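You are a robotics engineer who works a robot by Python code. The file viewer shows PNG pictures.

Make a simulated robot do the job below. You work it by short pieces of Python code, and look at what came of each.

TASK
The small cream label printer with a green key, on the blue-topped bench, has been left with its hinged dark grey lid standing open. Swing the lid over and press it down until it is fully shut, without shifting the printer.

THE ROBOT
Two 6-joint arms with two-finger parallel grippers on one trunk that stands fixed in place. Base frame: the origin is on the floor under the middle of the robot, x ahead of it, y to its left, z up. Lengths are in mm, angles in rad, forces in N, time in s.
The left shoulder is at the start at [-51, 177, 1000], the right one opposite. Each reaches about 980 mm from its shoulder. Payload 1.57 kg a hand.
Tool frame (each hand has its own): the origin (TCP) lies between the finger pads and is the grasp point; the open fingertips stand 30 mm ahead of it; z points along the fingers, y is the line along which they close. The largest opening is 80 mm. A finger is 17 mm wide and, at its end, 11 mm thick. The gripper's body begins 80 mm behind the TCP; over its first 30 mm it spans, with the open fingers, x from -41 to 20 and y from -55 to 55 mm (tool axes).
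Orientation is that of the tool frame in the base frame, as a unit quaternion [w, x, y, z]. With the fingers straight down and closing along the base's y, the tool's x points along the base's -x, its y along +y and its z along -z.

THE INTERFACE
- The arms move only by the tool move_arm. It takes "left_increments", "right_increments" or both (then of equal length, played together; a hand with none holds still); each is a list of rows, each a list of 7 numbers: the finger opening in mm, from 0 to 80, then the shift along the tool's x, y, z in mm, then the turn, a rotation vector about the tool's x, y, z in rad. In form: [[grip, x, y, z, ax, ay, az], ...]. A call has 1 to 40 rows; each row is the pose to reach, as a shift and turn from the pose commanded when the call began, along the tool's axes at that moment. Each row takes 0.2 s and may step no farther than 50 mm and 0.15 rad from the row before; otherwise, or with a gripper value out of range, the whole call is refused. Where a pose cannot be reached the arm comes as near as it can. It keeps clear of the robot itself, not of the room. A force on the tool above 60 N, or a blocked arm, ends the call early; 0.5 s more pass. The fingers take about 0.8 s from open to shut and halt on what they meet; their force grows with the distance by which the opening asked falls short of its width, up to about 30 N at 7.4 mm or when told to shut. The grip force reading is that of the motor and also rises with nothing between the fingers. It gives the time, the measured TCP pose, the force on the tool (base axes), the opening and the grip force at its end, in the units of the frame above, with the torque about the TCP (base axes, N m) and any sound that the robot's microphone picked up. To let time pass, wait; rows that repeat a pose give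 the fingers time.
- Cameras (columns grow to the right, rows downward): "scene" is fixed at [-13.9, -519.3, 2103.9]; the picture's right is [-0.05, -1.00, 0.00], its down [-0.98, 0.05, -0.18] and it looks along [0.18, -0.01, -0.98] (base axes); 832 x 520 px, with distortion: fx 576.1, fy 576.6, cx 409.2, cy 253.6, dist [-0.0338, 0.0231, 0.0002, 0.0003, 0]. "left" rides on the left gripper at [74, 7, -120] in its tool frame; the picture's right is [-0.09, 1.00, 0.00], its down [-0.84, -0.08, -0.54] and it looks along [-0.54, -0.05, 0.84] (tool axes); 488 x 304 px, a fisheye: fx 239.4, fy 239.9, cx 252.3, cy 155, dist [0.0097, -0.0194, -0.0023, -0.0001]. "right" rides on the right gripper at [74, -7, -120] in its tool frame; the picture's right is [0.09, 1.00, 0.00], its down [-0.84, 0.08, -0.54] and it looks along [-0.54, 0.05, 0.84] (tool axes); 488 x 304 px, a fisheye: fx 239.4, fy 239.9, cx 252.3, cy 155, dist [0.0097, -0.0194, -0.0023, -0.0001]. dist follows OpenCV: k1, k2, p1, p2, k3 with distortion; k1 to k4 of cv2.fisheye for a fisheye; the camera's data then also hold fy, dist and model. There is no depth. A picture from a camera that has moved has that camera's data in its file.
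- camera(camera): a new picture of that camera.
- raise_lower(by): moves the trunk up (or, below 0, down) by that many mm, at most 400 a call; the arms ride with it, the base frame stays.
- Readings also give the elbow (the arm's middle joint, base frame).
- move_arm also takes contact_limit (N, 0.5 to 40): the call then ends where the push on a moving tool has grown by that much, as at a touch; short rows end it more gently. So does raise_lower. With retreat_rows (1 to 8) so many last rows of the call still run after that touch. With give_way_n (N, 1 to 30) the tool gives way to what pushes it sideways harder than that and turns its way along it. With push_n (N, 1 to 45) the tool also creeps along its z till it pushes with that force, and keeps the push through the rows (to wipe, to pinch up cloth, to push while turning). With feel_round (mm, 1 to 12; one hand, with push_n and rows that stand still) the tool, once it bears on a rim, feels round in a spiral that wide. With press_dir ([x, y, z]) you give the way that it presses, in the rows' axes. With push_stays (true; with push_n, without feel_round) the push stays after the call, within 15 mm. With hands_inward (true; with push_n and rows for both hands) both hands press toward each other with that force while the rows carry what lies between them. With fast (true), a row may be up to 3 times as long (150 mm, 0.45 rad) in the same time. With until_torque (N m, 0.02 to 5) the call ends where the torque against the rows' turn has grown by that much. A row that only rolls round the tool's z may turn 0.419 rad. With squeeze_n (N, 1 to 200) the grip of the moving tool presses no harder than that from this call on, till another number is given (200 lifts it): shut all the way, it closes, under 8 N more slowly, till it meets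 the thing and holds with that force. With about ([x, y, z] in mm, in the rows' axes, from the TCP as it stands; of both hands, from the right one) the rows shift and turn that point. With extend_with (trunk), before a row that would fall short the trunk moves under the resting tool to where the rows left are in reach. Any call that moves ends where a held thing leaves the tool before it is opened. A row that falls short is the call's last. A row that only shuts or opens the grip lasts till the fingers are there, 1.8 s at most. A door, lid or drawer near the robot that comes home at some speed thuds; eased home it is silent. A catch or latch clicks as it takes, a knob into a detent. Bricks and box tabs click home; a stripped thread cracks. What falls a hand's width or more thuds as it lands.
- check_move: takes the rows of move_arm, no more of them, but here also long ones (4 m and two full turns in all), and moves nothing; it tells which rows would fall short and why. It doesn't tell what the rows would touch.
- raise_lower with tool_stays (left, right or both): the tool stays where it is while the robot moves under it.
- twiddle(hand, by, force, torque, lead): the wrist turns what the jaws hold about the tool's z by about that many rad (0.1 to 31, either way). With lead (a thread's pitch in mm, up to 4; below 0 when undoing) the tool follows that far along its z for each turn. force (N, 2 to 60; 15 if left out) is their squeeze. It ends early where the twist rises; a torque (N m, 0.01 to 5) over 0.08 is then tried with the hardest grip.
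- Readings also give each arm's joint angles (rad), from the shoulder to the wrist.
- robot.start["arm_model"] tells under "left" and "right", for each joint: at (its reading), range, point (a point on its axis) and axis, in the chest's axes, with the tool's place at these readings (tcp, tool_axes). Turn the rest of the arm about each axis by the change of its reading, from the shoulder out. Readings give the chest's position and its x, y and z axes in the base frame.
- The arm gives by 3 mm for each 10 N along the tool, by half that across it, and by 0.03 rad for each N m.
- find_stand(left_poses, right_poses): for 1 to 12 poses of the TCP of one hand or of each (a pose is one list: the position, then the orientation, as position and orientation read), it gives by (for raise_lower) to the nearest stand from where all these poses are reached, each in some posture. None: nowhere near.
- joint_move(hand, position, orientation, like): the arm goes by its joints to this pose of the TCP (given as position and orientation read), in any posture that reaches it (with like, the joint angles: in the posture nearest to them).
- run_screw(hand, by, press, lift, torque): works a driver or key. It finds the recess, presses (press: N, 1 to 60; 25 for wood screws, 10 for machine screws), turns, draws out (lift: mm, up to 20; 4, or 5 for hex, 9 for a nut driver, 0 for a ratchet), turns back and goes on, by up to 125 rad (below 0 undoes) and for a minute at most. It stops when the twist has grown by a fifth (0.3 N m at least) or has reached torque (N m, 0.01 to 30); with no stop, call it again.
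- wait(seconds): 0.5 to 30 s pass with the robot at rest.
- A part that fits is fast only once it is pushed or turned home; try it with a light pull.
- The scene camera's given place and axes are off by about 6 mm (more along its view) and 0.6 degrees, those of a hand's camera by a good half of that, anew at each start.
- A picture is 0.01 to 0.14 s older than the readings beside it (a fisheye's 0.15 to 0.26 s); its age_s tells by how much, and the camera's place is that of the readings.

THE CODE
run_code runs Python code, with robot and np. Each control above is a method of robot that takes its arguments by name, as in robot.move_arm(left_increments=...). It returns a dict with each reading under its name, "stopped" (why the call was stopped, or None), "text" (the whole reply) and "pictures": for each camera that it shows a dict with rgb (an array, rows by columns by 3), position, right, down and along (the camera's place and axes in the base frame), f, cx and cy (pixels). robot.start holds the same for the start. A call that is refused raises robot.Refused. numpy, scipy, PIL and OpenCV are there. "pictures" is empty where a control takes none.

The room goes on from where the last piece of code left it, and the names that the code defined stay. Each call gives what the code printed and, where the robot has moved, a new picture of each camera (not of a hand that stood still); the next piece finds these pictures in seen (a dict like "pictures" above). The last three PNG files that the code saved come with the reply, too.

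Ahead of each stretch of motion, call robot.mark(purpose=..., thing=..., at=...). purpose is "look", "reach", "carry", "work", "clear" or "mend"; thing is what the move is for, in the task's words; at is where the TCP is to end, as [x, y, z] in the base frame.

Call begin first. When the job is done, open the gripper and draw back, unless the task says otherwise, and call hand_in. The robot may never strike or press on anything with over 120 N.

Request:
begin()

```text
The code runs in /workdir/runs/start0.
time: 0.0
left_position: [281.5, -54.2, 1275.4]
left_orientation: [-0.001, 0.0, 1.0, 0.0]
left_wrist_force: [0.1, 0.6, -0.3]
left_torque: [-0.01, 0.0, 0.0]
left_finger_gap: 80.1
left_finger_force: 0.0
left_joint angles: [-0.719, -0.01, 0.0, 0.923, -0.089, 1.47, 0.724]
left_elbow: [-4.8, 177.1, 1343.4]
right_position: [307.9, -364.1, 1246.7]
right_orientation: [0.0, 0.0, 1.0, 0.0]
right_wrist_force: [0.2, -0.3, -0.9]
right_torque: [0.0, 0.01, 0.0]
right_finger_gap: 80.0
right_finger_force: 0.0
right_joint angles: [0.567, -0.059, 0.0, 1.011, 0.073, 1.457, -0.572]
right_elbow: [-20.1, -164.7, 1343.8]
trunk travel left (down, up): [-282.0, 46.0]
chest position: [-80.4, 0.5, 1004.6]
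chest axes: [[0.9908, -0.0002, -0.135], [0.0002, 1.0, 0.0], [0.135, 0.0, 0.9908]]
at 0 s; pictures: scene, right, left
```

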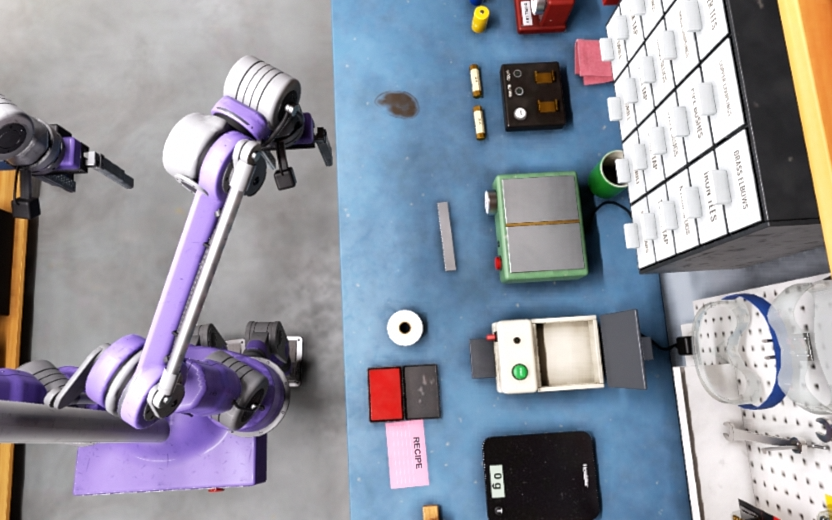

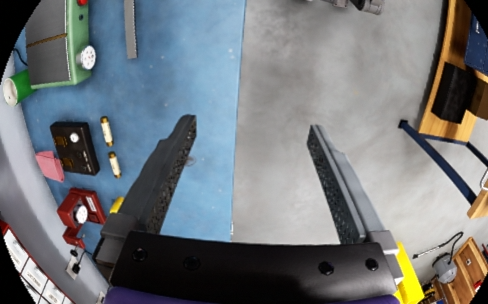

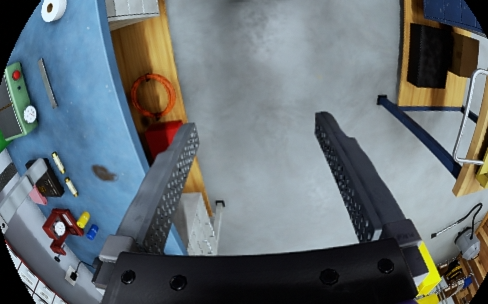

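```python
from PIL import Image
import cv2, json
st=robot.start
print(st.keys())
print(st['text'])
print(st['arm_model'])
P=st['pictures']
for k,v in P.items():
    print(k,{a:b for a,b in v.items() if a!='rgb'})
def crop(p,box,s,name):
    im=Image.fromarray(p['rgb']).crop(box)
    im=im.resize((im.width*s,im.height*s),Image.BICUBIC); im.save(name)
crop(P['scene'],(450,280,710,430),5,'a.png')
crop(P['scene'],(0,0,832,520),2,'b.png')
crop(P['right'],(0,0,488,304),3,'c.png')
```

```text
dict_keys(['stopped', 'text', 'time', 'left_position', 'left_orientation', 'left_wrist_force', 'left_torque', 'left_finger_gap', 'left_finger_force', 'left_joint angles', 'left_elbow', 'right_position', 'right_orientation', 'right_wrist_force', 'right_torque', 'right_finger_gap', 'right_finger_force', 'right_joint angles', 'right_elbow', 'trunk travel left (down, up)', 'chest position', 'chest axes', 'pictures', 'arm_model'])
time: 0.0
left_position: [281.5, -54.2, 1275.4]
left_orientation: [-0.001, 0.0, 1.0, 0.0]
left_wrist_force: [0.1, 0.6, -0.3]
left_torque: [-0.01, 0.0, 0.0]
left_finger_gap: 80.1
left_finger_force: 0.0
left_joint angles: [-0.719, -0.01, 0.0, 0.923, -0.089, 1.47, 0.724]
left_elbow: [-4.8, 177.1, 1343.4]
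right_position: [307.9, -364.1, 1246.7]
right_orientation: [0.0, 0.0, 1.0, 0.0]
right_wrist_force: [0.2, -0.3, -0.9]
right_torque: [0.0, 0.01, 0.0]
right_finger_gap: 80.0
right_finger_force: 0.0
right_joint angles: [0.567, -0.059, 0.0, 1.011, 0.073, 1.457, -0.572]
right_elbow: [-20.1, -164.7, 1343.8]
trunk travel left (down, up): [-282.0, 46.0]
chest position: [-80.4, 0.5, 1004.6]
chest axes: [[0.9908, -0.0002, -0.135], [0.0002, 1.0, 0.0], [0.135, 0.0, 0.9908]]
{'left': {'at': [-0.71977, -0.0103, 0.0, 0.9231, -0.08971, 1.46904, 0.72414], 'range': [[-2.25147, 2.25147], [-0.90757, 1.46608], [0.0, 0.0], [0.48869, 2.9147], [-2.86234, 2.86234], [-2.00713, 2.00713], [-3.00197, 3.00197]], 'point': [[30.0, 176.6, -161.9], [30.0, 176.6, 0.0], [29.2, 177.3, 103.0], [27.3, 178.9, 343.2], [217.3, 12.3, 534.3], [292.5, -53.6, 534.3], [301.3, -53.6, 469.9]], 'axis': [[0.0, 0.0, 1.0], [0.0, 0.0, 0.0], [0.0, 0.0, 0.0], [0.0, 0.0, 0.0], [-0.7519, 0.6592, 0.0], [0.6566, 0.7489, 0.0895], [-0.1351, 0.0, 0.9908]], 'slides': [False, False, False, False, False, False, False], 'tcp': [322.2, -53.6, 316.4], 'tool_axes': [[-0.9908, 0.0002, -0.1351], [0.0002, 1.0, 0.0], [0.1351, 0.0, -0.9908]]}, 'right': {'at': [0.56776, -0.05899, 0.0, 1.01072, 0.0733, 1.45648, -0.57177], 'range': [[-2.25147, 2.25147], [-0.90757, 1.46608], [0.0, 0.0], [0.48869, 2.9147], [-2.86234, 2.86234], [-2.00713, 2.00713], [-3.00197, 3.00197]], 'point': [[30.0, -176.6, -161.9], [30.0, -176.6, 0.0], [24.9, -173.3, 102.8], [12.9, -165.7, 342.6], [239.2, -310.0, 510.9], [323.5, -363.8, 510.9], [332.3, -363.8, 446.5]], 'axis': [[0.0, 0.0, -1.0], [0.0, 0.0, 0.0], [0.0, 0.0, 0.0], [0.0, 0.0, 0.0], [0.8431, -0.5377, 0.0], [0.5363, 0.8409, 0.0732], [0.1352, 0.0, -0.9908]], 'slides': [False, False, False, False, False, False, False],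 'tcp': [353.3, -363.8, 292.9], 'tool_axes': [[-0.9908, 0.0002, -0.1352], [0.0002, 1.0, 0.0], [0.1352, 0.0, -0.9908]]}}
scene {'position': array([ -13.9, -519.3, 2103.9]), 'right': array([-0.0528, -0.9986,  0.    ]), 'down': array([-0.9829,  0.0519, -0.1769]), 'along': array([ 0.1766, -0.0093, -0.9842]), 'f': 576.1, 'cx': 409.2, 'cy': 253.6, 'fy': 576.6, 'dist': array([-0.0338,  0.0231,  0.0002,  0.0003,  0.    ]), 'model': 'radial', 'age_s': 0.037}
right {'position': array([ 234. , -370.5, 1365.9]), 'right': array([-9.070e-02,  9.959e-01,  8.000e-04]), 'down': array([0.8367, 0.0758, 0.5424]), 'along': array([ 0.5401,  0.0498, -0.8402]), 'f': 239.4, 'cx': 252.3, 'cy': 155.0, 'fy': 239.9, 'dist': array([ 0.0097, -0.0194, -0.0023, -0.0001]), 'model': 'fisheye', 'age_s': 0.222}
left {'position': array([ 209. ,  -47.6, 1396.2]), 'right': array([0.0925, 0.9957, 0.0018]), 'down': array([ 0.8364, -0.0786,  0.5425]), 'along': array([ 0.5402, -0.0487, -0.8401]), 'f': 239.4, 'cx': 252.3, 'cy': 155.0, 'fy': 239.9, 'dist': array([ 0.0097, -0.0194, -0.0023, -0.0001]), 'model': 'fisheye', 'age_s': 0.173}
at 0 s; pictures: a.png, b.png, c.png
```

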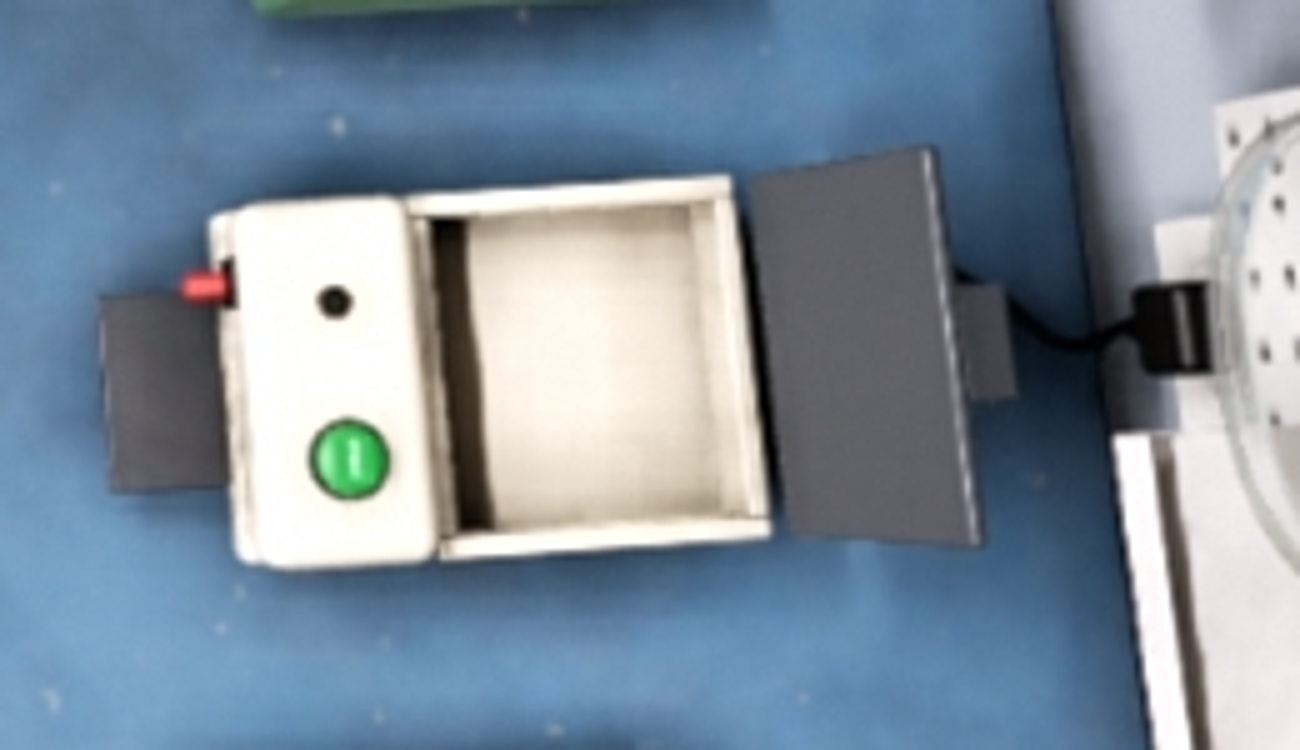

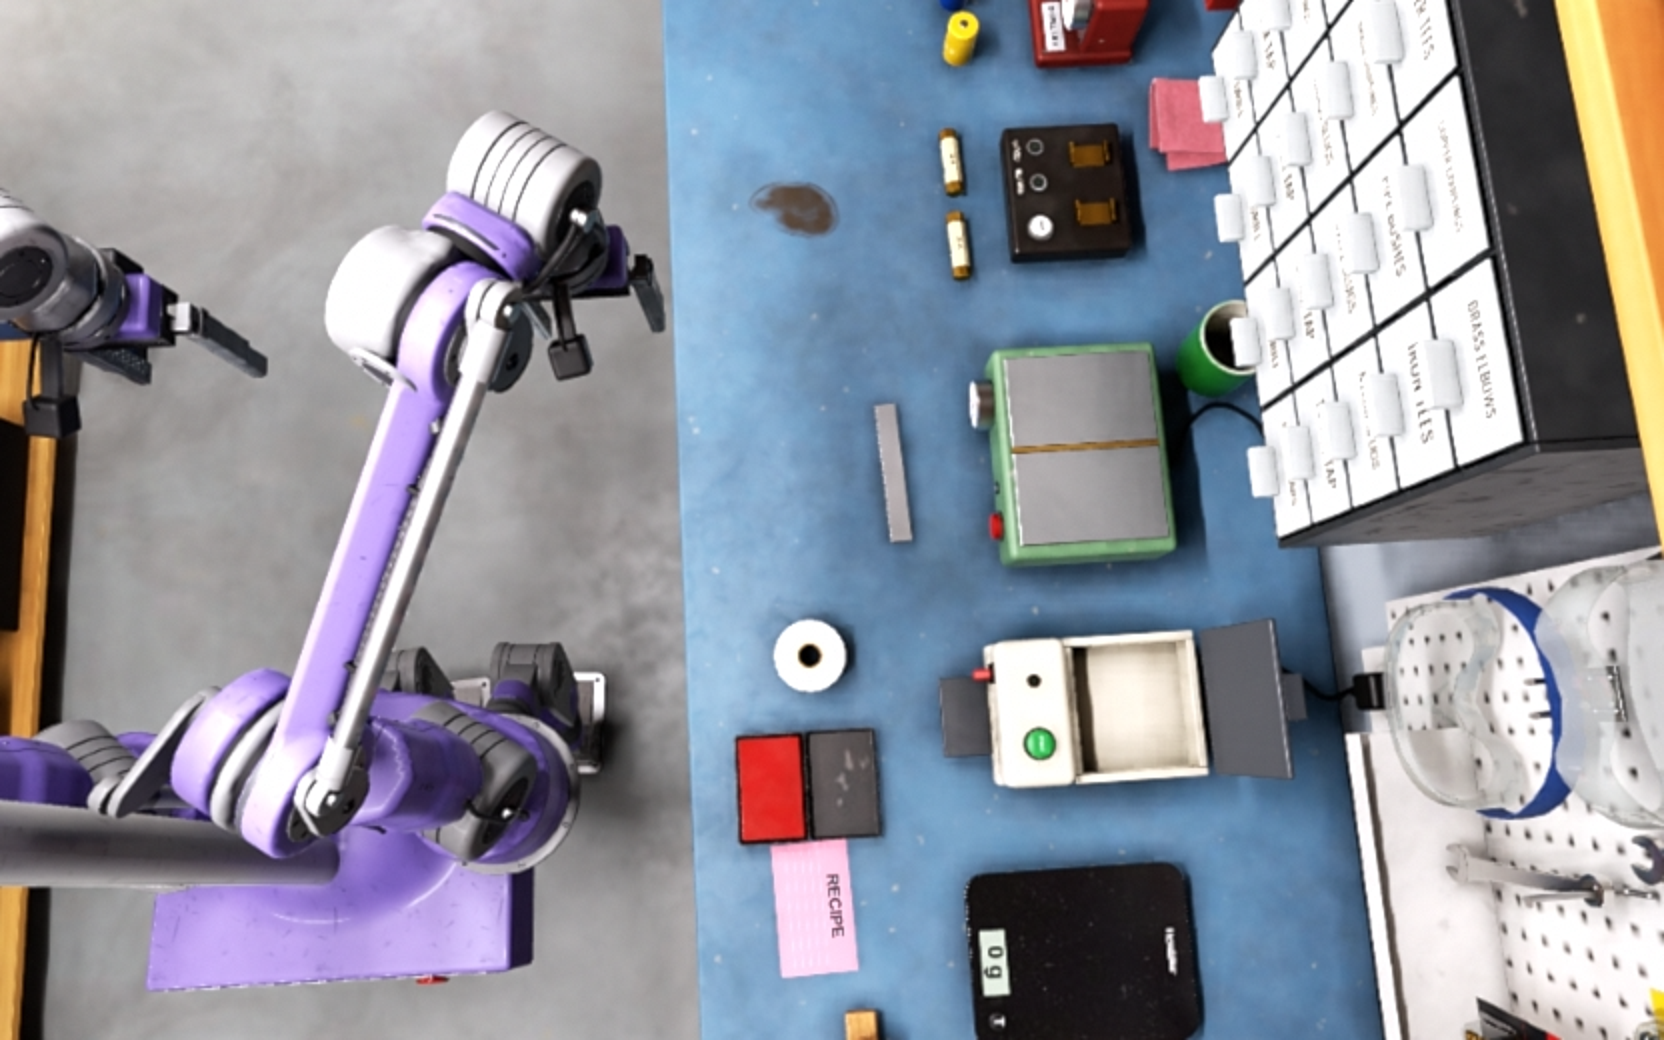

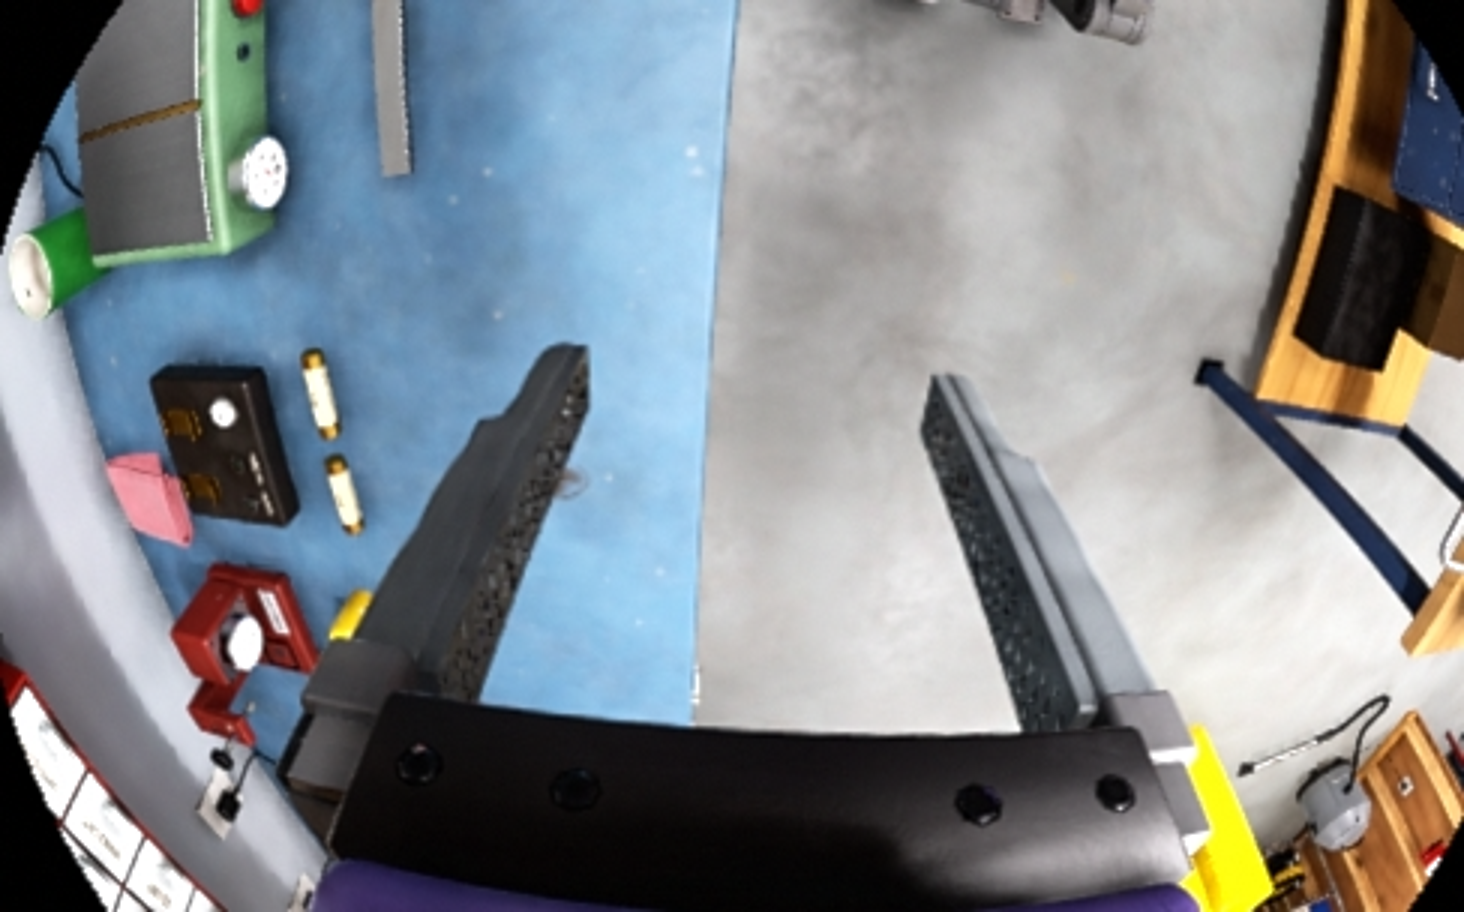

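```python
from scipy.spatial.transform import Rotation as Rot, Slerp
def K(p): return np.array([[p['f'],0,p['cx']],[0,p['fy'],p['cy']],[0,0,1.]])
def Rc(p): return np.array([p['right'],p['down'],p['along']]).T
def ray(p,uv):
    a=np.array(uv,float).reshape(1,1,2)
    if p['model']=='fisheye': n=cv2.fisheye.undistortPoints(a,K(p),np.array(p['dist'],float))
    else: n=cv2.undistortPoints(a,K(p),np.array(p['dist'],float))
    d=Rc(p)@np.array([n[0,0,0],n[0,0,1],1]); return np.array(p['position'],float),d/np.linalg.norm(d)
def proj(p,X):
    X=np.atleast_2d(np.array(X,float)); c=(X-p['position'])@Rc(p)
    if p['model']=='fisheye': u,_=cv2.fisheye.projectPoints(c.reshape(-1,1,3),np.zeros(3),np.zeros(3),K(p),np.array(p['dist'],float))
    else: u,_=cv2.projectPoints(c.reshape(-1,1,3),np.zeros(3),np.zeros(3),K(p),np.array(p['dist'],float))
    return u.reshape(-1,2)
def tri(obs):
    A=np.zeros((3,3));b=np.zeros(3);rs=[ray(p,u) for p,u in obs]
    for o,d in rs:
        M=np.eye(3)-np.outer(d,d);A+=M;b+=M@o
    X=np.linalg.solve(A,b)
    return X.round(1),[round(float(np.linalg.norm(np.cross(X-o,d))),1) for o,d in rs]
def onz(p,uv,z):
    o,d=ray(p,uv); return (o+d*(z-o[2])/d[2]).round(1)
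S,Rr,L=P['scene'],P['right'],P['left']
def s2(u,v): return (u/2-.25,v/2-.25)
def r3(u,v): return (u/3-.33,v/3-.33)
print('strip',tri([(S,s2(885,405)),(Rr,r3(398,175))]))
print('fuse1',tri([(S,s2(959,245)),(Rr,r3(320,393)),(L,(58,163))]))
print('fuse2',tri([(S,s2(951,162)),(Rr,r3(343,495)),(L,(71,186))]))
print('btn',tri([(S,s2(1041,227)),(Rr,r3(222,411))]))
print('knob',tri([(S,s2(975,404)),(Rr,r3(264,173)),(L,(30,114))]))
print('roll',tri([(S,s2(809,655)),(L,(50,7))]))
print('stain',tri([(S,s2(797,208)),(L,(104,173))]))
def a5(u,v): return (450+u/5-.4,280+v/5-.4)
for z in (850,900,950,1000,1050):
    print(z,[onz(S,a5(*q),z) for q in [(408,198),(728,176),(770,537),(443,558),(752,176),(793,537),(932,147),(982,546),(1005,285),(1017,396)]])
crop(P['left'],(0,0,488,304),3,'c.png')
```

```text
strip (array([ 313.9, -608.4,  903.6]), [4.1, 4.1])
fuse1 (array([ 487.4, -699.2,  913.5]), [3.4, 0.1, 3.5])
fuse2 (array([ 585.2, -698.3,  913.2]), [2.6, 2.3, 1.8])
btn (array([ 487.1, -783.2,  948.1]), [1.7, 1.7])
knob (array([ 299.9, -699.3,  941.2]), [4.0, 2.4, 1.6])
roll (array([  47.8, -513. ,  928.9]), [1.8, 1.8])
stain (array([ 545. , -523.5,  902.3]), [3.2, 3.2])
850 [array([  52.8, -788. ,  850. ]), array([  54.7, -928.4,  850. ]), array([ -99.2, -929.9,  850. ]), array([-100.1, -789.4,  850. ]), array([  54.1, -938.9,  850. ]), array([ -99.8, -939.8,  850. ]), array([   62.3, -1019.3,   850. ]), array([ -108.1, -1020.4,   850. ]), array([    1.2, -1043.9,   850. ]), array([  -46.2, -1043.2,   850. ])]
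900 [array([  50.1, -777.3,  900. ]), array([  51.9, -912.1,  900. ]), array([ -95.8, -913.5,  900. ]), array([ -96.6, -778.7,  900. ]), array([  51.4, -922.2,  900. ]), array([ -96.3, -923. ,  900. ]), array([  59.3, -999.3,  900. ]), array([ -104.3, -1000.4,   900. ]), array([ 6.000e-01, -1.023e+03,  9.000e+02]), array([  -44.9, -1022.3,   900. ])]
950 [array([  47.4, -766.5,  950. ]), array([  49.2, -895.8,  950. ]), array([ -92.4, -897.2,  950. ]), array([ -93.2, -767.9,  950. ]), array([  48.7, -905.4,  950. ]), array([ -92.9, -906.2,  950. ]), array([  56.2, -979.4,  950. ]), array([-100.6, -980.4,  950. ]), array([   -0. , -1002.1,   950. ]), array([  -43.7, -1001.4,   950. ])]
1000 [array([  44.8, -755.8, 1000. ]), array([  46.5, -879.4, 1000. ]), array([ -89. , -880.8, 1000. ]), array([ -89.8, -757.1, 1000. ]), array([  46. , -888.7, 1000. ]), array([ -89.5, -889.5, 1000. ]), array([  53.2, -959.4, 1000. ]), array([ -96.8, -960.4, 1000. ]), array([-6.000e-01, -9.811e+02,  1.000e+03]), array([ -42.4, -980.6, 1000. ])]
1050 [array([  42.1, -745.1, 1050. ]), array([  43.7, -863.1, 1050. ]), array([ -85.6, -864.4, 1050. ]), array([ -86.3, -746.3, 1050. ]), array([  43.2, -872. , 1050. ]), array([ -86.1, -872.7, 1050. ]), array([  50.2, -939.5, 1050. ]), array([ -93.1, -940.5, 1050. ]), array([  -1.2, -960.2, 1050. ]), array([ -41.1, -959.7, 1050. ])]
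at 0 s; pictures: c.png
```

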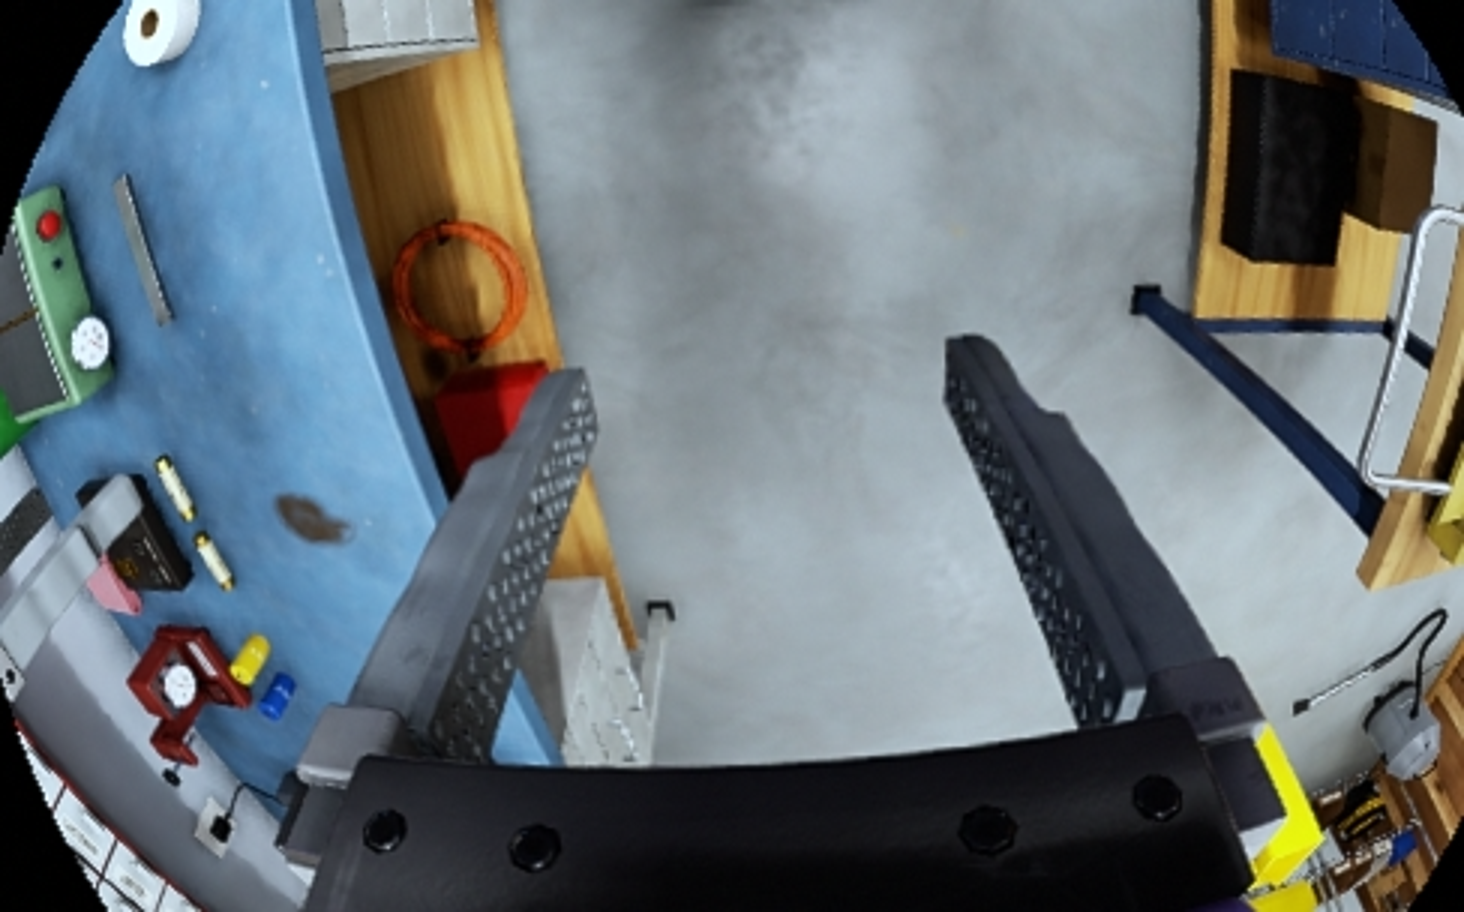

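```python
def q2R(q): return Rot.from_quat([q[1],q[2],q[3],q[0]])
def R2q(R): q=R.as_quat(); return [q[3],q[0],q[1],q[2]]
def ori(yaw,tilt):
    y,t=np.radians(yaw),np.radians(tilt)
    h=np.array([np.cos(y),np.sin(y),0]);ez=np.array([0,0,1.])
    z=np.sin(t)*h-np.cos(t)*ez; x=-np.cos(t)*h-np.sin(t)*ez
    return Rot.from_matrix(np.array([x,np.cross(z,x),z]).T)
cur={'p':np.array(st['right_position']),'R':q2R(st['right_orientation'])}
def upd(r): cur['p']=np.array(r['right_position']);cur['R']=q2R(r['right_orientation'])
def rows(poses):
    out=[]
    for g,p,R in poses:
        out.append([float(g)]+list(map(float,cur['R'].inv().apply(np.array(p,float)-cur['p'])))+list(map(float,(cur['R'].inv()*R).as_rotvec())))
    return out
for t in (15,20,25,30,35,40):
    R=ori(-90,t); tip=np.array([-20,-950,1090.])
    p=tip-30*R.apply([0,0,1])
    print(t,robot.check_move(right_increments=rows([(40,[130,-620,1235],ori(-55,20)),(0,p+[0,20,60],R),(0,p,R),(0,[-20,-780,1015],ori(-90,10))]))['text'])
def campose(p,R):
    c=dict(Rr); c['position']=np.array(p)+R.apply([74,-7,-120])
    M=q2R(st['right_orientation']).inv()
    for k in('right','down','along'): c[k]=R.apply(M.apply(Rr[k]))
    return c
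pts=[[-20,-690,980],[45,-885,980],[-90,-885,980],[45,-920,1105],[-90,-920,1105],[-25,-980,1200],[-25,-980,1280],[110,-900,1170]]
for p,y,t in [([130,-620,1235],-55,20),([150,-600,1225],-50,18),([130,-650,1215],-55,20)]:
    print(proj(campose(p,ori(y,t)),pts).round().tolist())
```

```text
15 right hand would fall short: row 2, 3 (row 2: the arm is stretched; short by 68.0 mm and 0.122 rad; another posture of the arm reaches the last pose; with extend_with the robot looks for a place from which the rows are in reach)
20 right hand would fall short: row 2, 3 (row 2: the arm is stretched; short by 40.0 mm and 0.07 rad; another posture of the arm reaches the last pose; with extend_with the robot looks for a place from which the rows are in reach)
25 right hand would fall short: row 2 (row 2: the arm is stretched; short by 5.0 mm and 0.0 rad; another posture of the arm reaches the last pose; with extend_with the robot looks for a place from which the rows are in reach)
30 every row is in reach
35 every row is in reach
40 every row is in reach
[[147.0, -9.0], [136.0, 93.0], [80.0, 63.0], [107.0, 151.0], [45.0, 120.0], [52.0, 194.0], [39.0, 235.0], [131.0, 195.0]]
[[129.0, -7.0], [113.0, 94.0], [62.0, 61.0], [81.0, 152.0], [24.0, 115.0], [27.0, 190.0], [12.0, 230.0], [101.0, 197.0]]
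[[151.0, -22.0], [137.0, 89.0], [77.0, 57.0], [105.0, 153.0], [39.0, 118.0], [47.0, 199.0], [33.0, 244.0], [132.0, 200.0]]
at 0 s; pictures: scene
```

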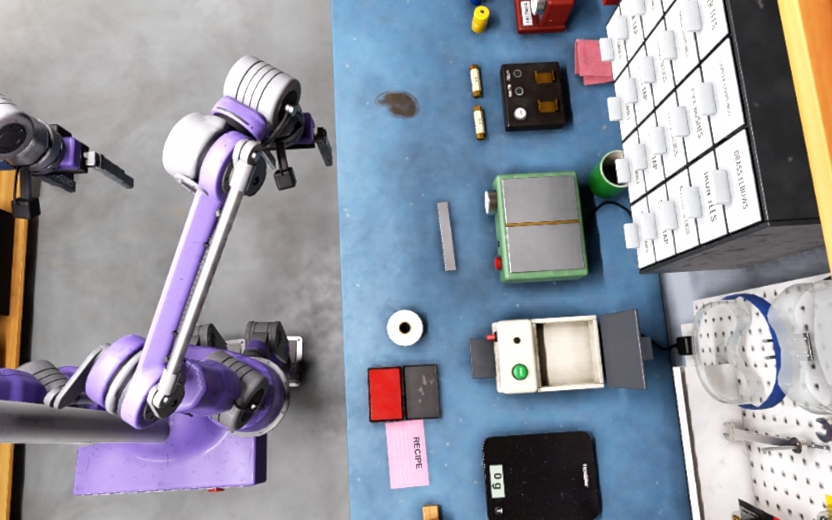

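```python
from scipy.interpolate import PchipInterpolator
def path(keys,g0,step=30,astep=0.1,ease=True):
    ps=[cur['p']]+[np.array(k[1],float) for k in keys]; Rs=[cur['R']]+[k[2] for k in keys]; gs=[g0]+[k[0] for k in keys]
    s=[0]
    for i in range(1,len(ps)):
        s.append(s[-1]+max(np.linalg.norm(ps[i]-ps[i-1])/step,(Rs[i-1].inv()*Rs[i]).magnitude()/astep,1e-3))
    n=int(np.ceil(s[-1]*(1.25 if ease else 1)))
    u=np.arange(1,n+1)/n
    if ease: u=0.4*u+0.6*(3*u**2-2*u**3)
    u=np.clip(u*s[-1],0,s[-1])
    f=PchipInterpolator(s,np.array(ps)); sl=Slerp(s,Rot.concatenate(Rs))
    return [(np.interp(a,s,gs),f(a),sl(a)) for a in u]
def show(r):
    print({k:r[k] for k in r if k.startswith('right') or k in('stopped','time')}); print([l for l in r['text'].split('\n') if not l.startswith(('left','right','chest','time'))])
W1=[125,-610,1225]
rw=rows(path([(60,W1,ori(-58,16))],80))
c=robot.check_move(right_increments=rw)['text'];print(len(rw),c)
if 'every row' in c:
    robot.mark(purpose='reach',thing='lid of the label printer',at=W1)
    r=robot.move_arm(right_increments=rw);upd(r);show(r)
```

```text
14 every row is in reach
{'stopped': None, 'time': 3.6, 'right_position': [125.5, -610.0, 1224.8], 'right_orientation': [0.122, 0.481, 0.866, -0.067], 'right_wrist_force': [0.4, 0.5, 0.2], 'right_torque': [0.01, 0.0, -0.01], 'right_finger_gap': 60.3, 'right_finger_force': 0.0, 'right_joint angles': [1.353, -0.021, 0.0, 1.22, 0.229, 1.279, -0.356], 'right_elbow': [-4.9, -168.9, 1339.2], "right joints allow a turn about the tool's z of": [3.316, -2.618]}
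['trunk travel left (down, up): [-282.0, 46.0]']
at 4 s; pictures: scene, right
```

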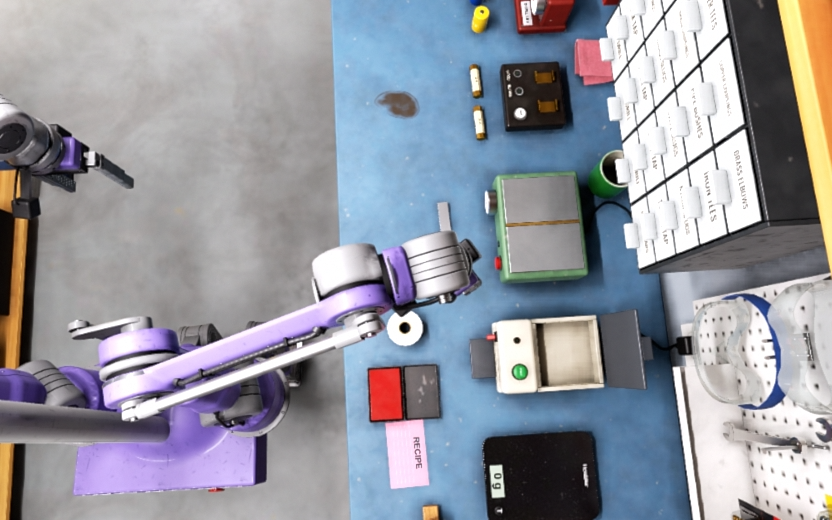

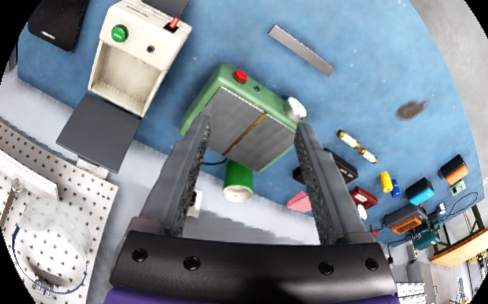

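```python
H1=robot.camera(camera='right')['pictures']['right']; S1=seen['scene']
crop(H1,(40,0,210,190),7,'a.png')
crop(H1,(0,110,170,304),6,'b.png')
crop(S,(620,230,832,450),5,'c.png')
```

```text
at 4 s; pictures: a.png, b.png, c.png
```

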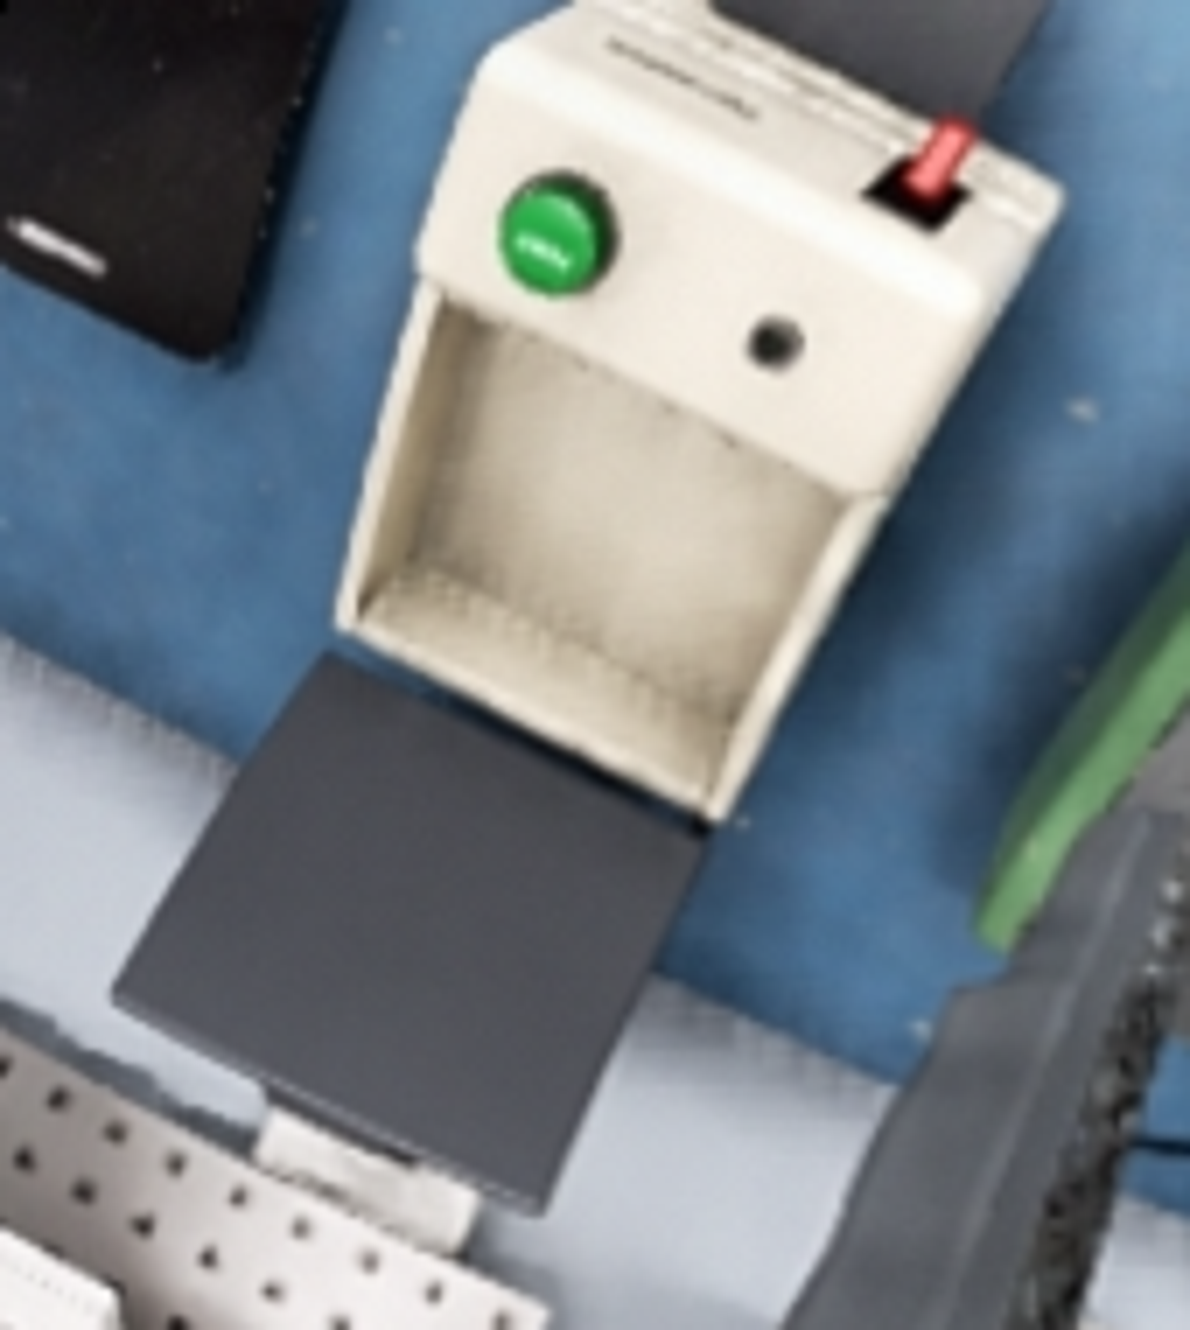

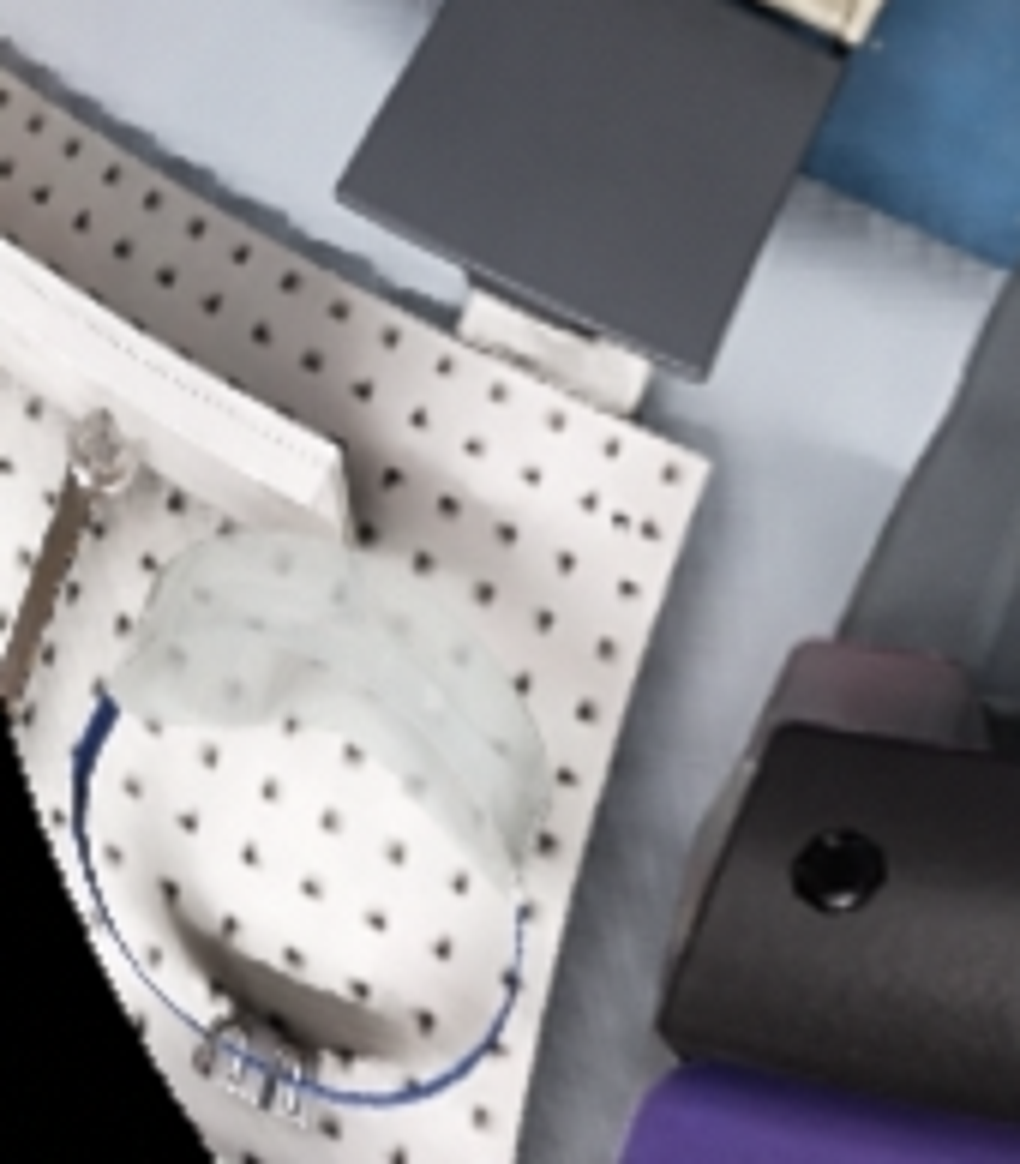

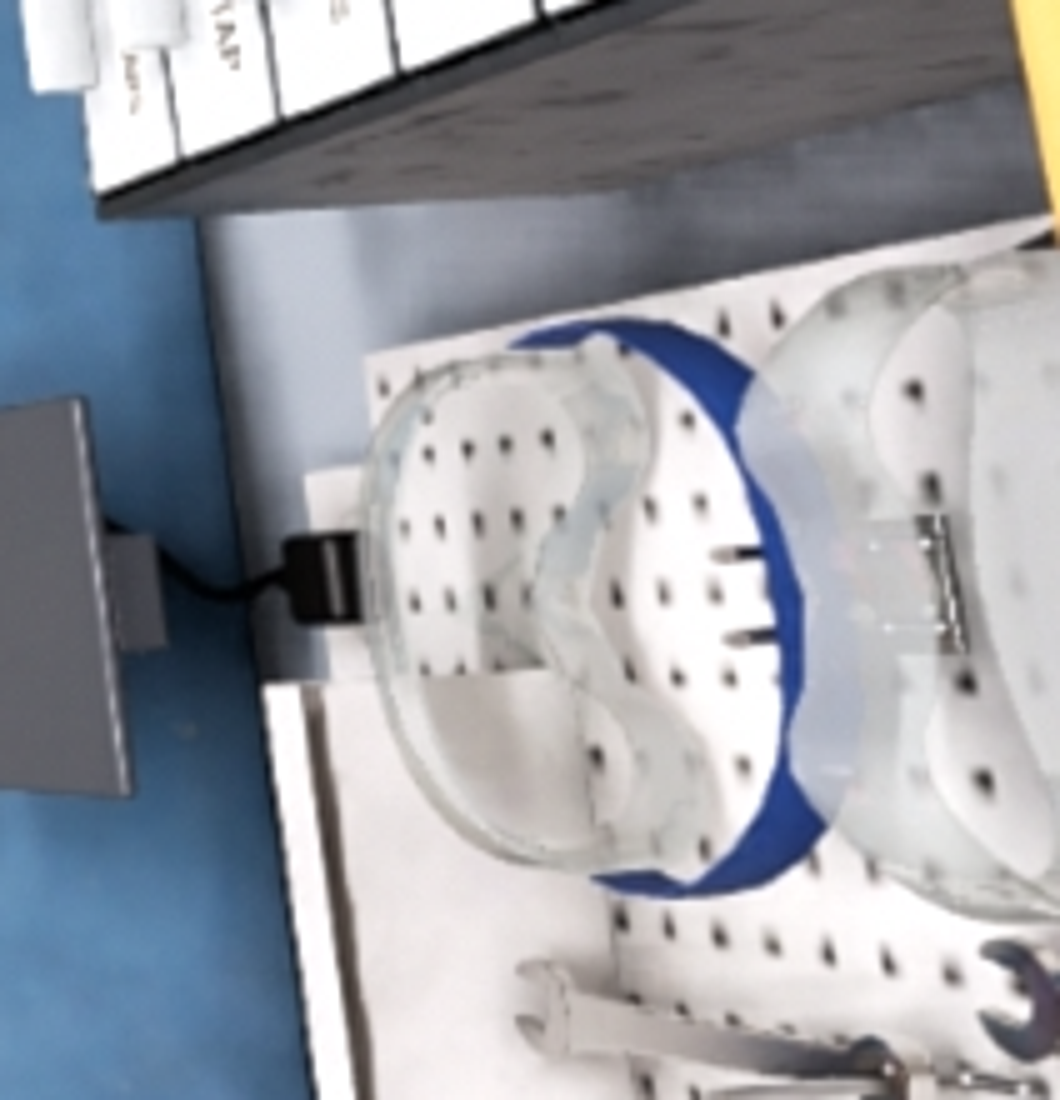

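```python
def h7(u,v): return (40+u/7-.43,v/7-.43)
def h6(u,v): return (u/6-.42,110+v/6-.42)
def c5(u,v): return (620+u/5-.4,230+v/5-.4)
F={'key':(a5(352,459),h7(548,243)),'led':(a5(335,301),h7(774,343)),'red':(a5(185,287),h7(957,128)),
'rimF+':(a5(408,198),h7(888,497)),'rimB+':(a5(728,176),h7(722,823)),'rimB-':(a5(770,537),h7(335,626)),'rimF-':(a5(443,558),h7(420,278)),
'lidB+':(a5(752,177),h7(708,846)),'lidB-':(a5(793,537),h7(328,652)),'lidT+':(a5(921,147),h7(548,1205)),'lidT-':(a5(971,546),h7(113,990)),
'lidTo+':(a5(935,147),h7(543,1217)),'lidTo-':(a5(984,546),h7(113,1002)),
'tab+':(a5(1005,285),h7(412,1167)),'tab-':(a5(1017,396),h7(270,1104)),
'peg':(c5(365,355),h6(712,462)),'shelf':(c5(265,686),h6(335,450)),'strap+':(c5(560,335),h6(525,905)),'strap-':(c5(640,882),h6(110,700)),'sock':(c5(305,475),h7(478,1190))}
X={}
for k,(a,b) in F.items():
    X[k],e=tri([(S,a),(H1,b)]);print(k,X[k],e)
print('fuse1',tri([(Rr,r3(320,393)),(H1,(348,139))]),'stain',tri([(L,r3(308,520)),(H1,(410,110))]),tri([(S,s2(797,208)),(H1,(410,110))]))
print('strip',tri([(Rr,r3(398,175)),(H1,(332,72))]),tri([(S,s2(885,405)),(H1,(332,72))]),tri([(S,s2(902,541)),(H1,(272,29))]))
print('speck',tri([(S,a5(338,125)),(H1,h7(1082,408))]))
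print('goggle',tri([(S,c5(370,610)),(H1,h6(390,570))]),tri([(S,c5(545,600)),(H1,h6(320,720))]))
```

```text
key [ -49.5 -728.2  996.9] [2.7, 2.7]
led [   9.6 -726.5  994.6] [2.2, 2.2]
red [  19.1 -674.1  963.9] [2.6, 2.6]
rimF+ [  48.5 -761.5  975.6] [2.5, 2.5]
rimB+ [  49.  -887.2  976.9] [1.3, 1.3]
rimB- [ -88.2 -891.2  972.5] [3.0, 3.0]
rimF- [ -87.9 -764.6  977.4] [4.3, 4.3]
lidB+ [  48.1 -895.7  979.4] [1.4, 1.4]
lidB- [ -88.1 -899.4  975. ] [3.4, 3.4]
lidT+ [  49.2 -917.3 1096.5] [1.6, 1.6]
lidT- [ -87.2 -919.2 1096.3] [2.4, 2.4]
lidTo+ [  48.9 -921.7 1097.9] [1.7, 1.7]
lidTo- [ -87.2 -923.5 1096.9] [2.6, 2.6]
tab+ [   4.1 -946.  1086.9] [5.9, 5.9]
tab- [ -37.4 -943.4 1090.9] [2.7, 2.7]
peg [   60.1 -1040.5  1062.1] [1.1, 1.1]
shelf [ -51.6 -943.6 1161.8] [1.1, 1.1]
strap+ [   48.  -1004.6  1252.6] [0.4, 0.4]
strap- [ -108.9 -1003.2  1255.4] [1.3, 1.3]
sock [   20.7 -1022.3  1042.6] [3.2, 3.2]
fuse1 (array([ 494.7, -708.9,  901.2]), [0.7, 0.7]) stain (array([ 551.6, -536. ,  895.9]), [1.0, 1.0]) (array([ 540.2, -529.8,  904.7]), [5.7, 5.7])
strip (array([ 319.5, -614.4,  894.2]), [0.3, 0.3]) (array([ 305.2, -607.8,  918.4]), [1.4, 1.4]) (array([ 155.9, -612.7,  943.1]), [0.4, 0.4])
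speck (array([  81.9, -747.7,  915.9]), [1.1, 1.1])
goggle (array([ -27.6, -973.8, 1177.5]), [2.7, 2.7]) (array([  -31.9, -1002.4,  1226.2]), [2.6, 2.6])
at 4 s; pictures: none, as the robot has not moved
```

```python
def tcp(tip,R): return np.array(tip,float)-30*R.apply([0,0,1])
R2=ori(-90,23); W2=tcp([-19.5,-890,1138],R2)
rw=rows(path([(58,[25,-745,1205],ori(-78,20)),(56,W2,R2)],60,step=28))
c=robot.check_move(right_increments=rw)['text'];print(len(rw),c,W2)
if 'every row' in c:
    robot.mark(purpose='reach',thing='lid of the label printer',at=W2.round(1).tolist())
    r=robot.move_arm(right_increments=rw);upd(r);show(r)
    H2=robot.camera(camera='right')['pictures']['right']
    crop(H2,(140,0,380,200),6,'a.png')
```

```text
15 every row is in reach [ -19.5        -878.27806615 1165.6151456 ]
{'stopped': None, 'time': 7.1, 'right_position': [-20.0, -877.5, 1167.3], 'right_orientation': [0.141, 0.693, 0.693, -0.142], 'right_wrist_force': [-0.8, 0.3, 0.6], 'right_torque': [0.01, -0.02, 0.02], 'right_finger_gap': 56.9, 'right_finger_force': 0.1, 'right_joint angles': [1.6, 0.681, 0.0, 1.237, 0.147, 1.171, -0.033], 'right_elbow': [-22.1, -387.1, 1264.9], "right joints allow a turn about the tool's z of": [2.967, -2.967]}
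['trunk travel left (down, up): [-282.0, 46.0]']
at 7 s; pictures: scene, right, a.png
```

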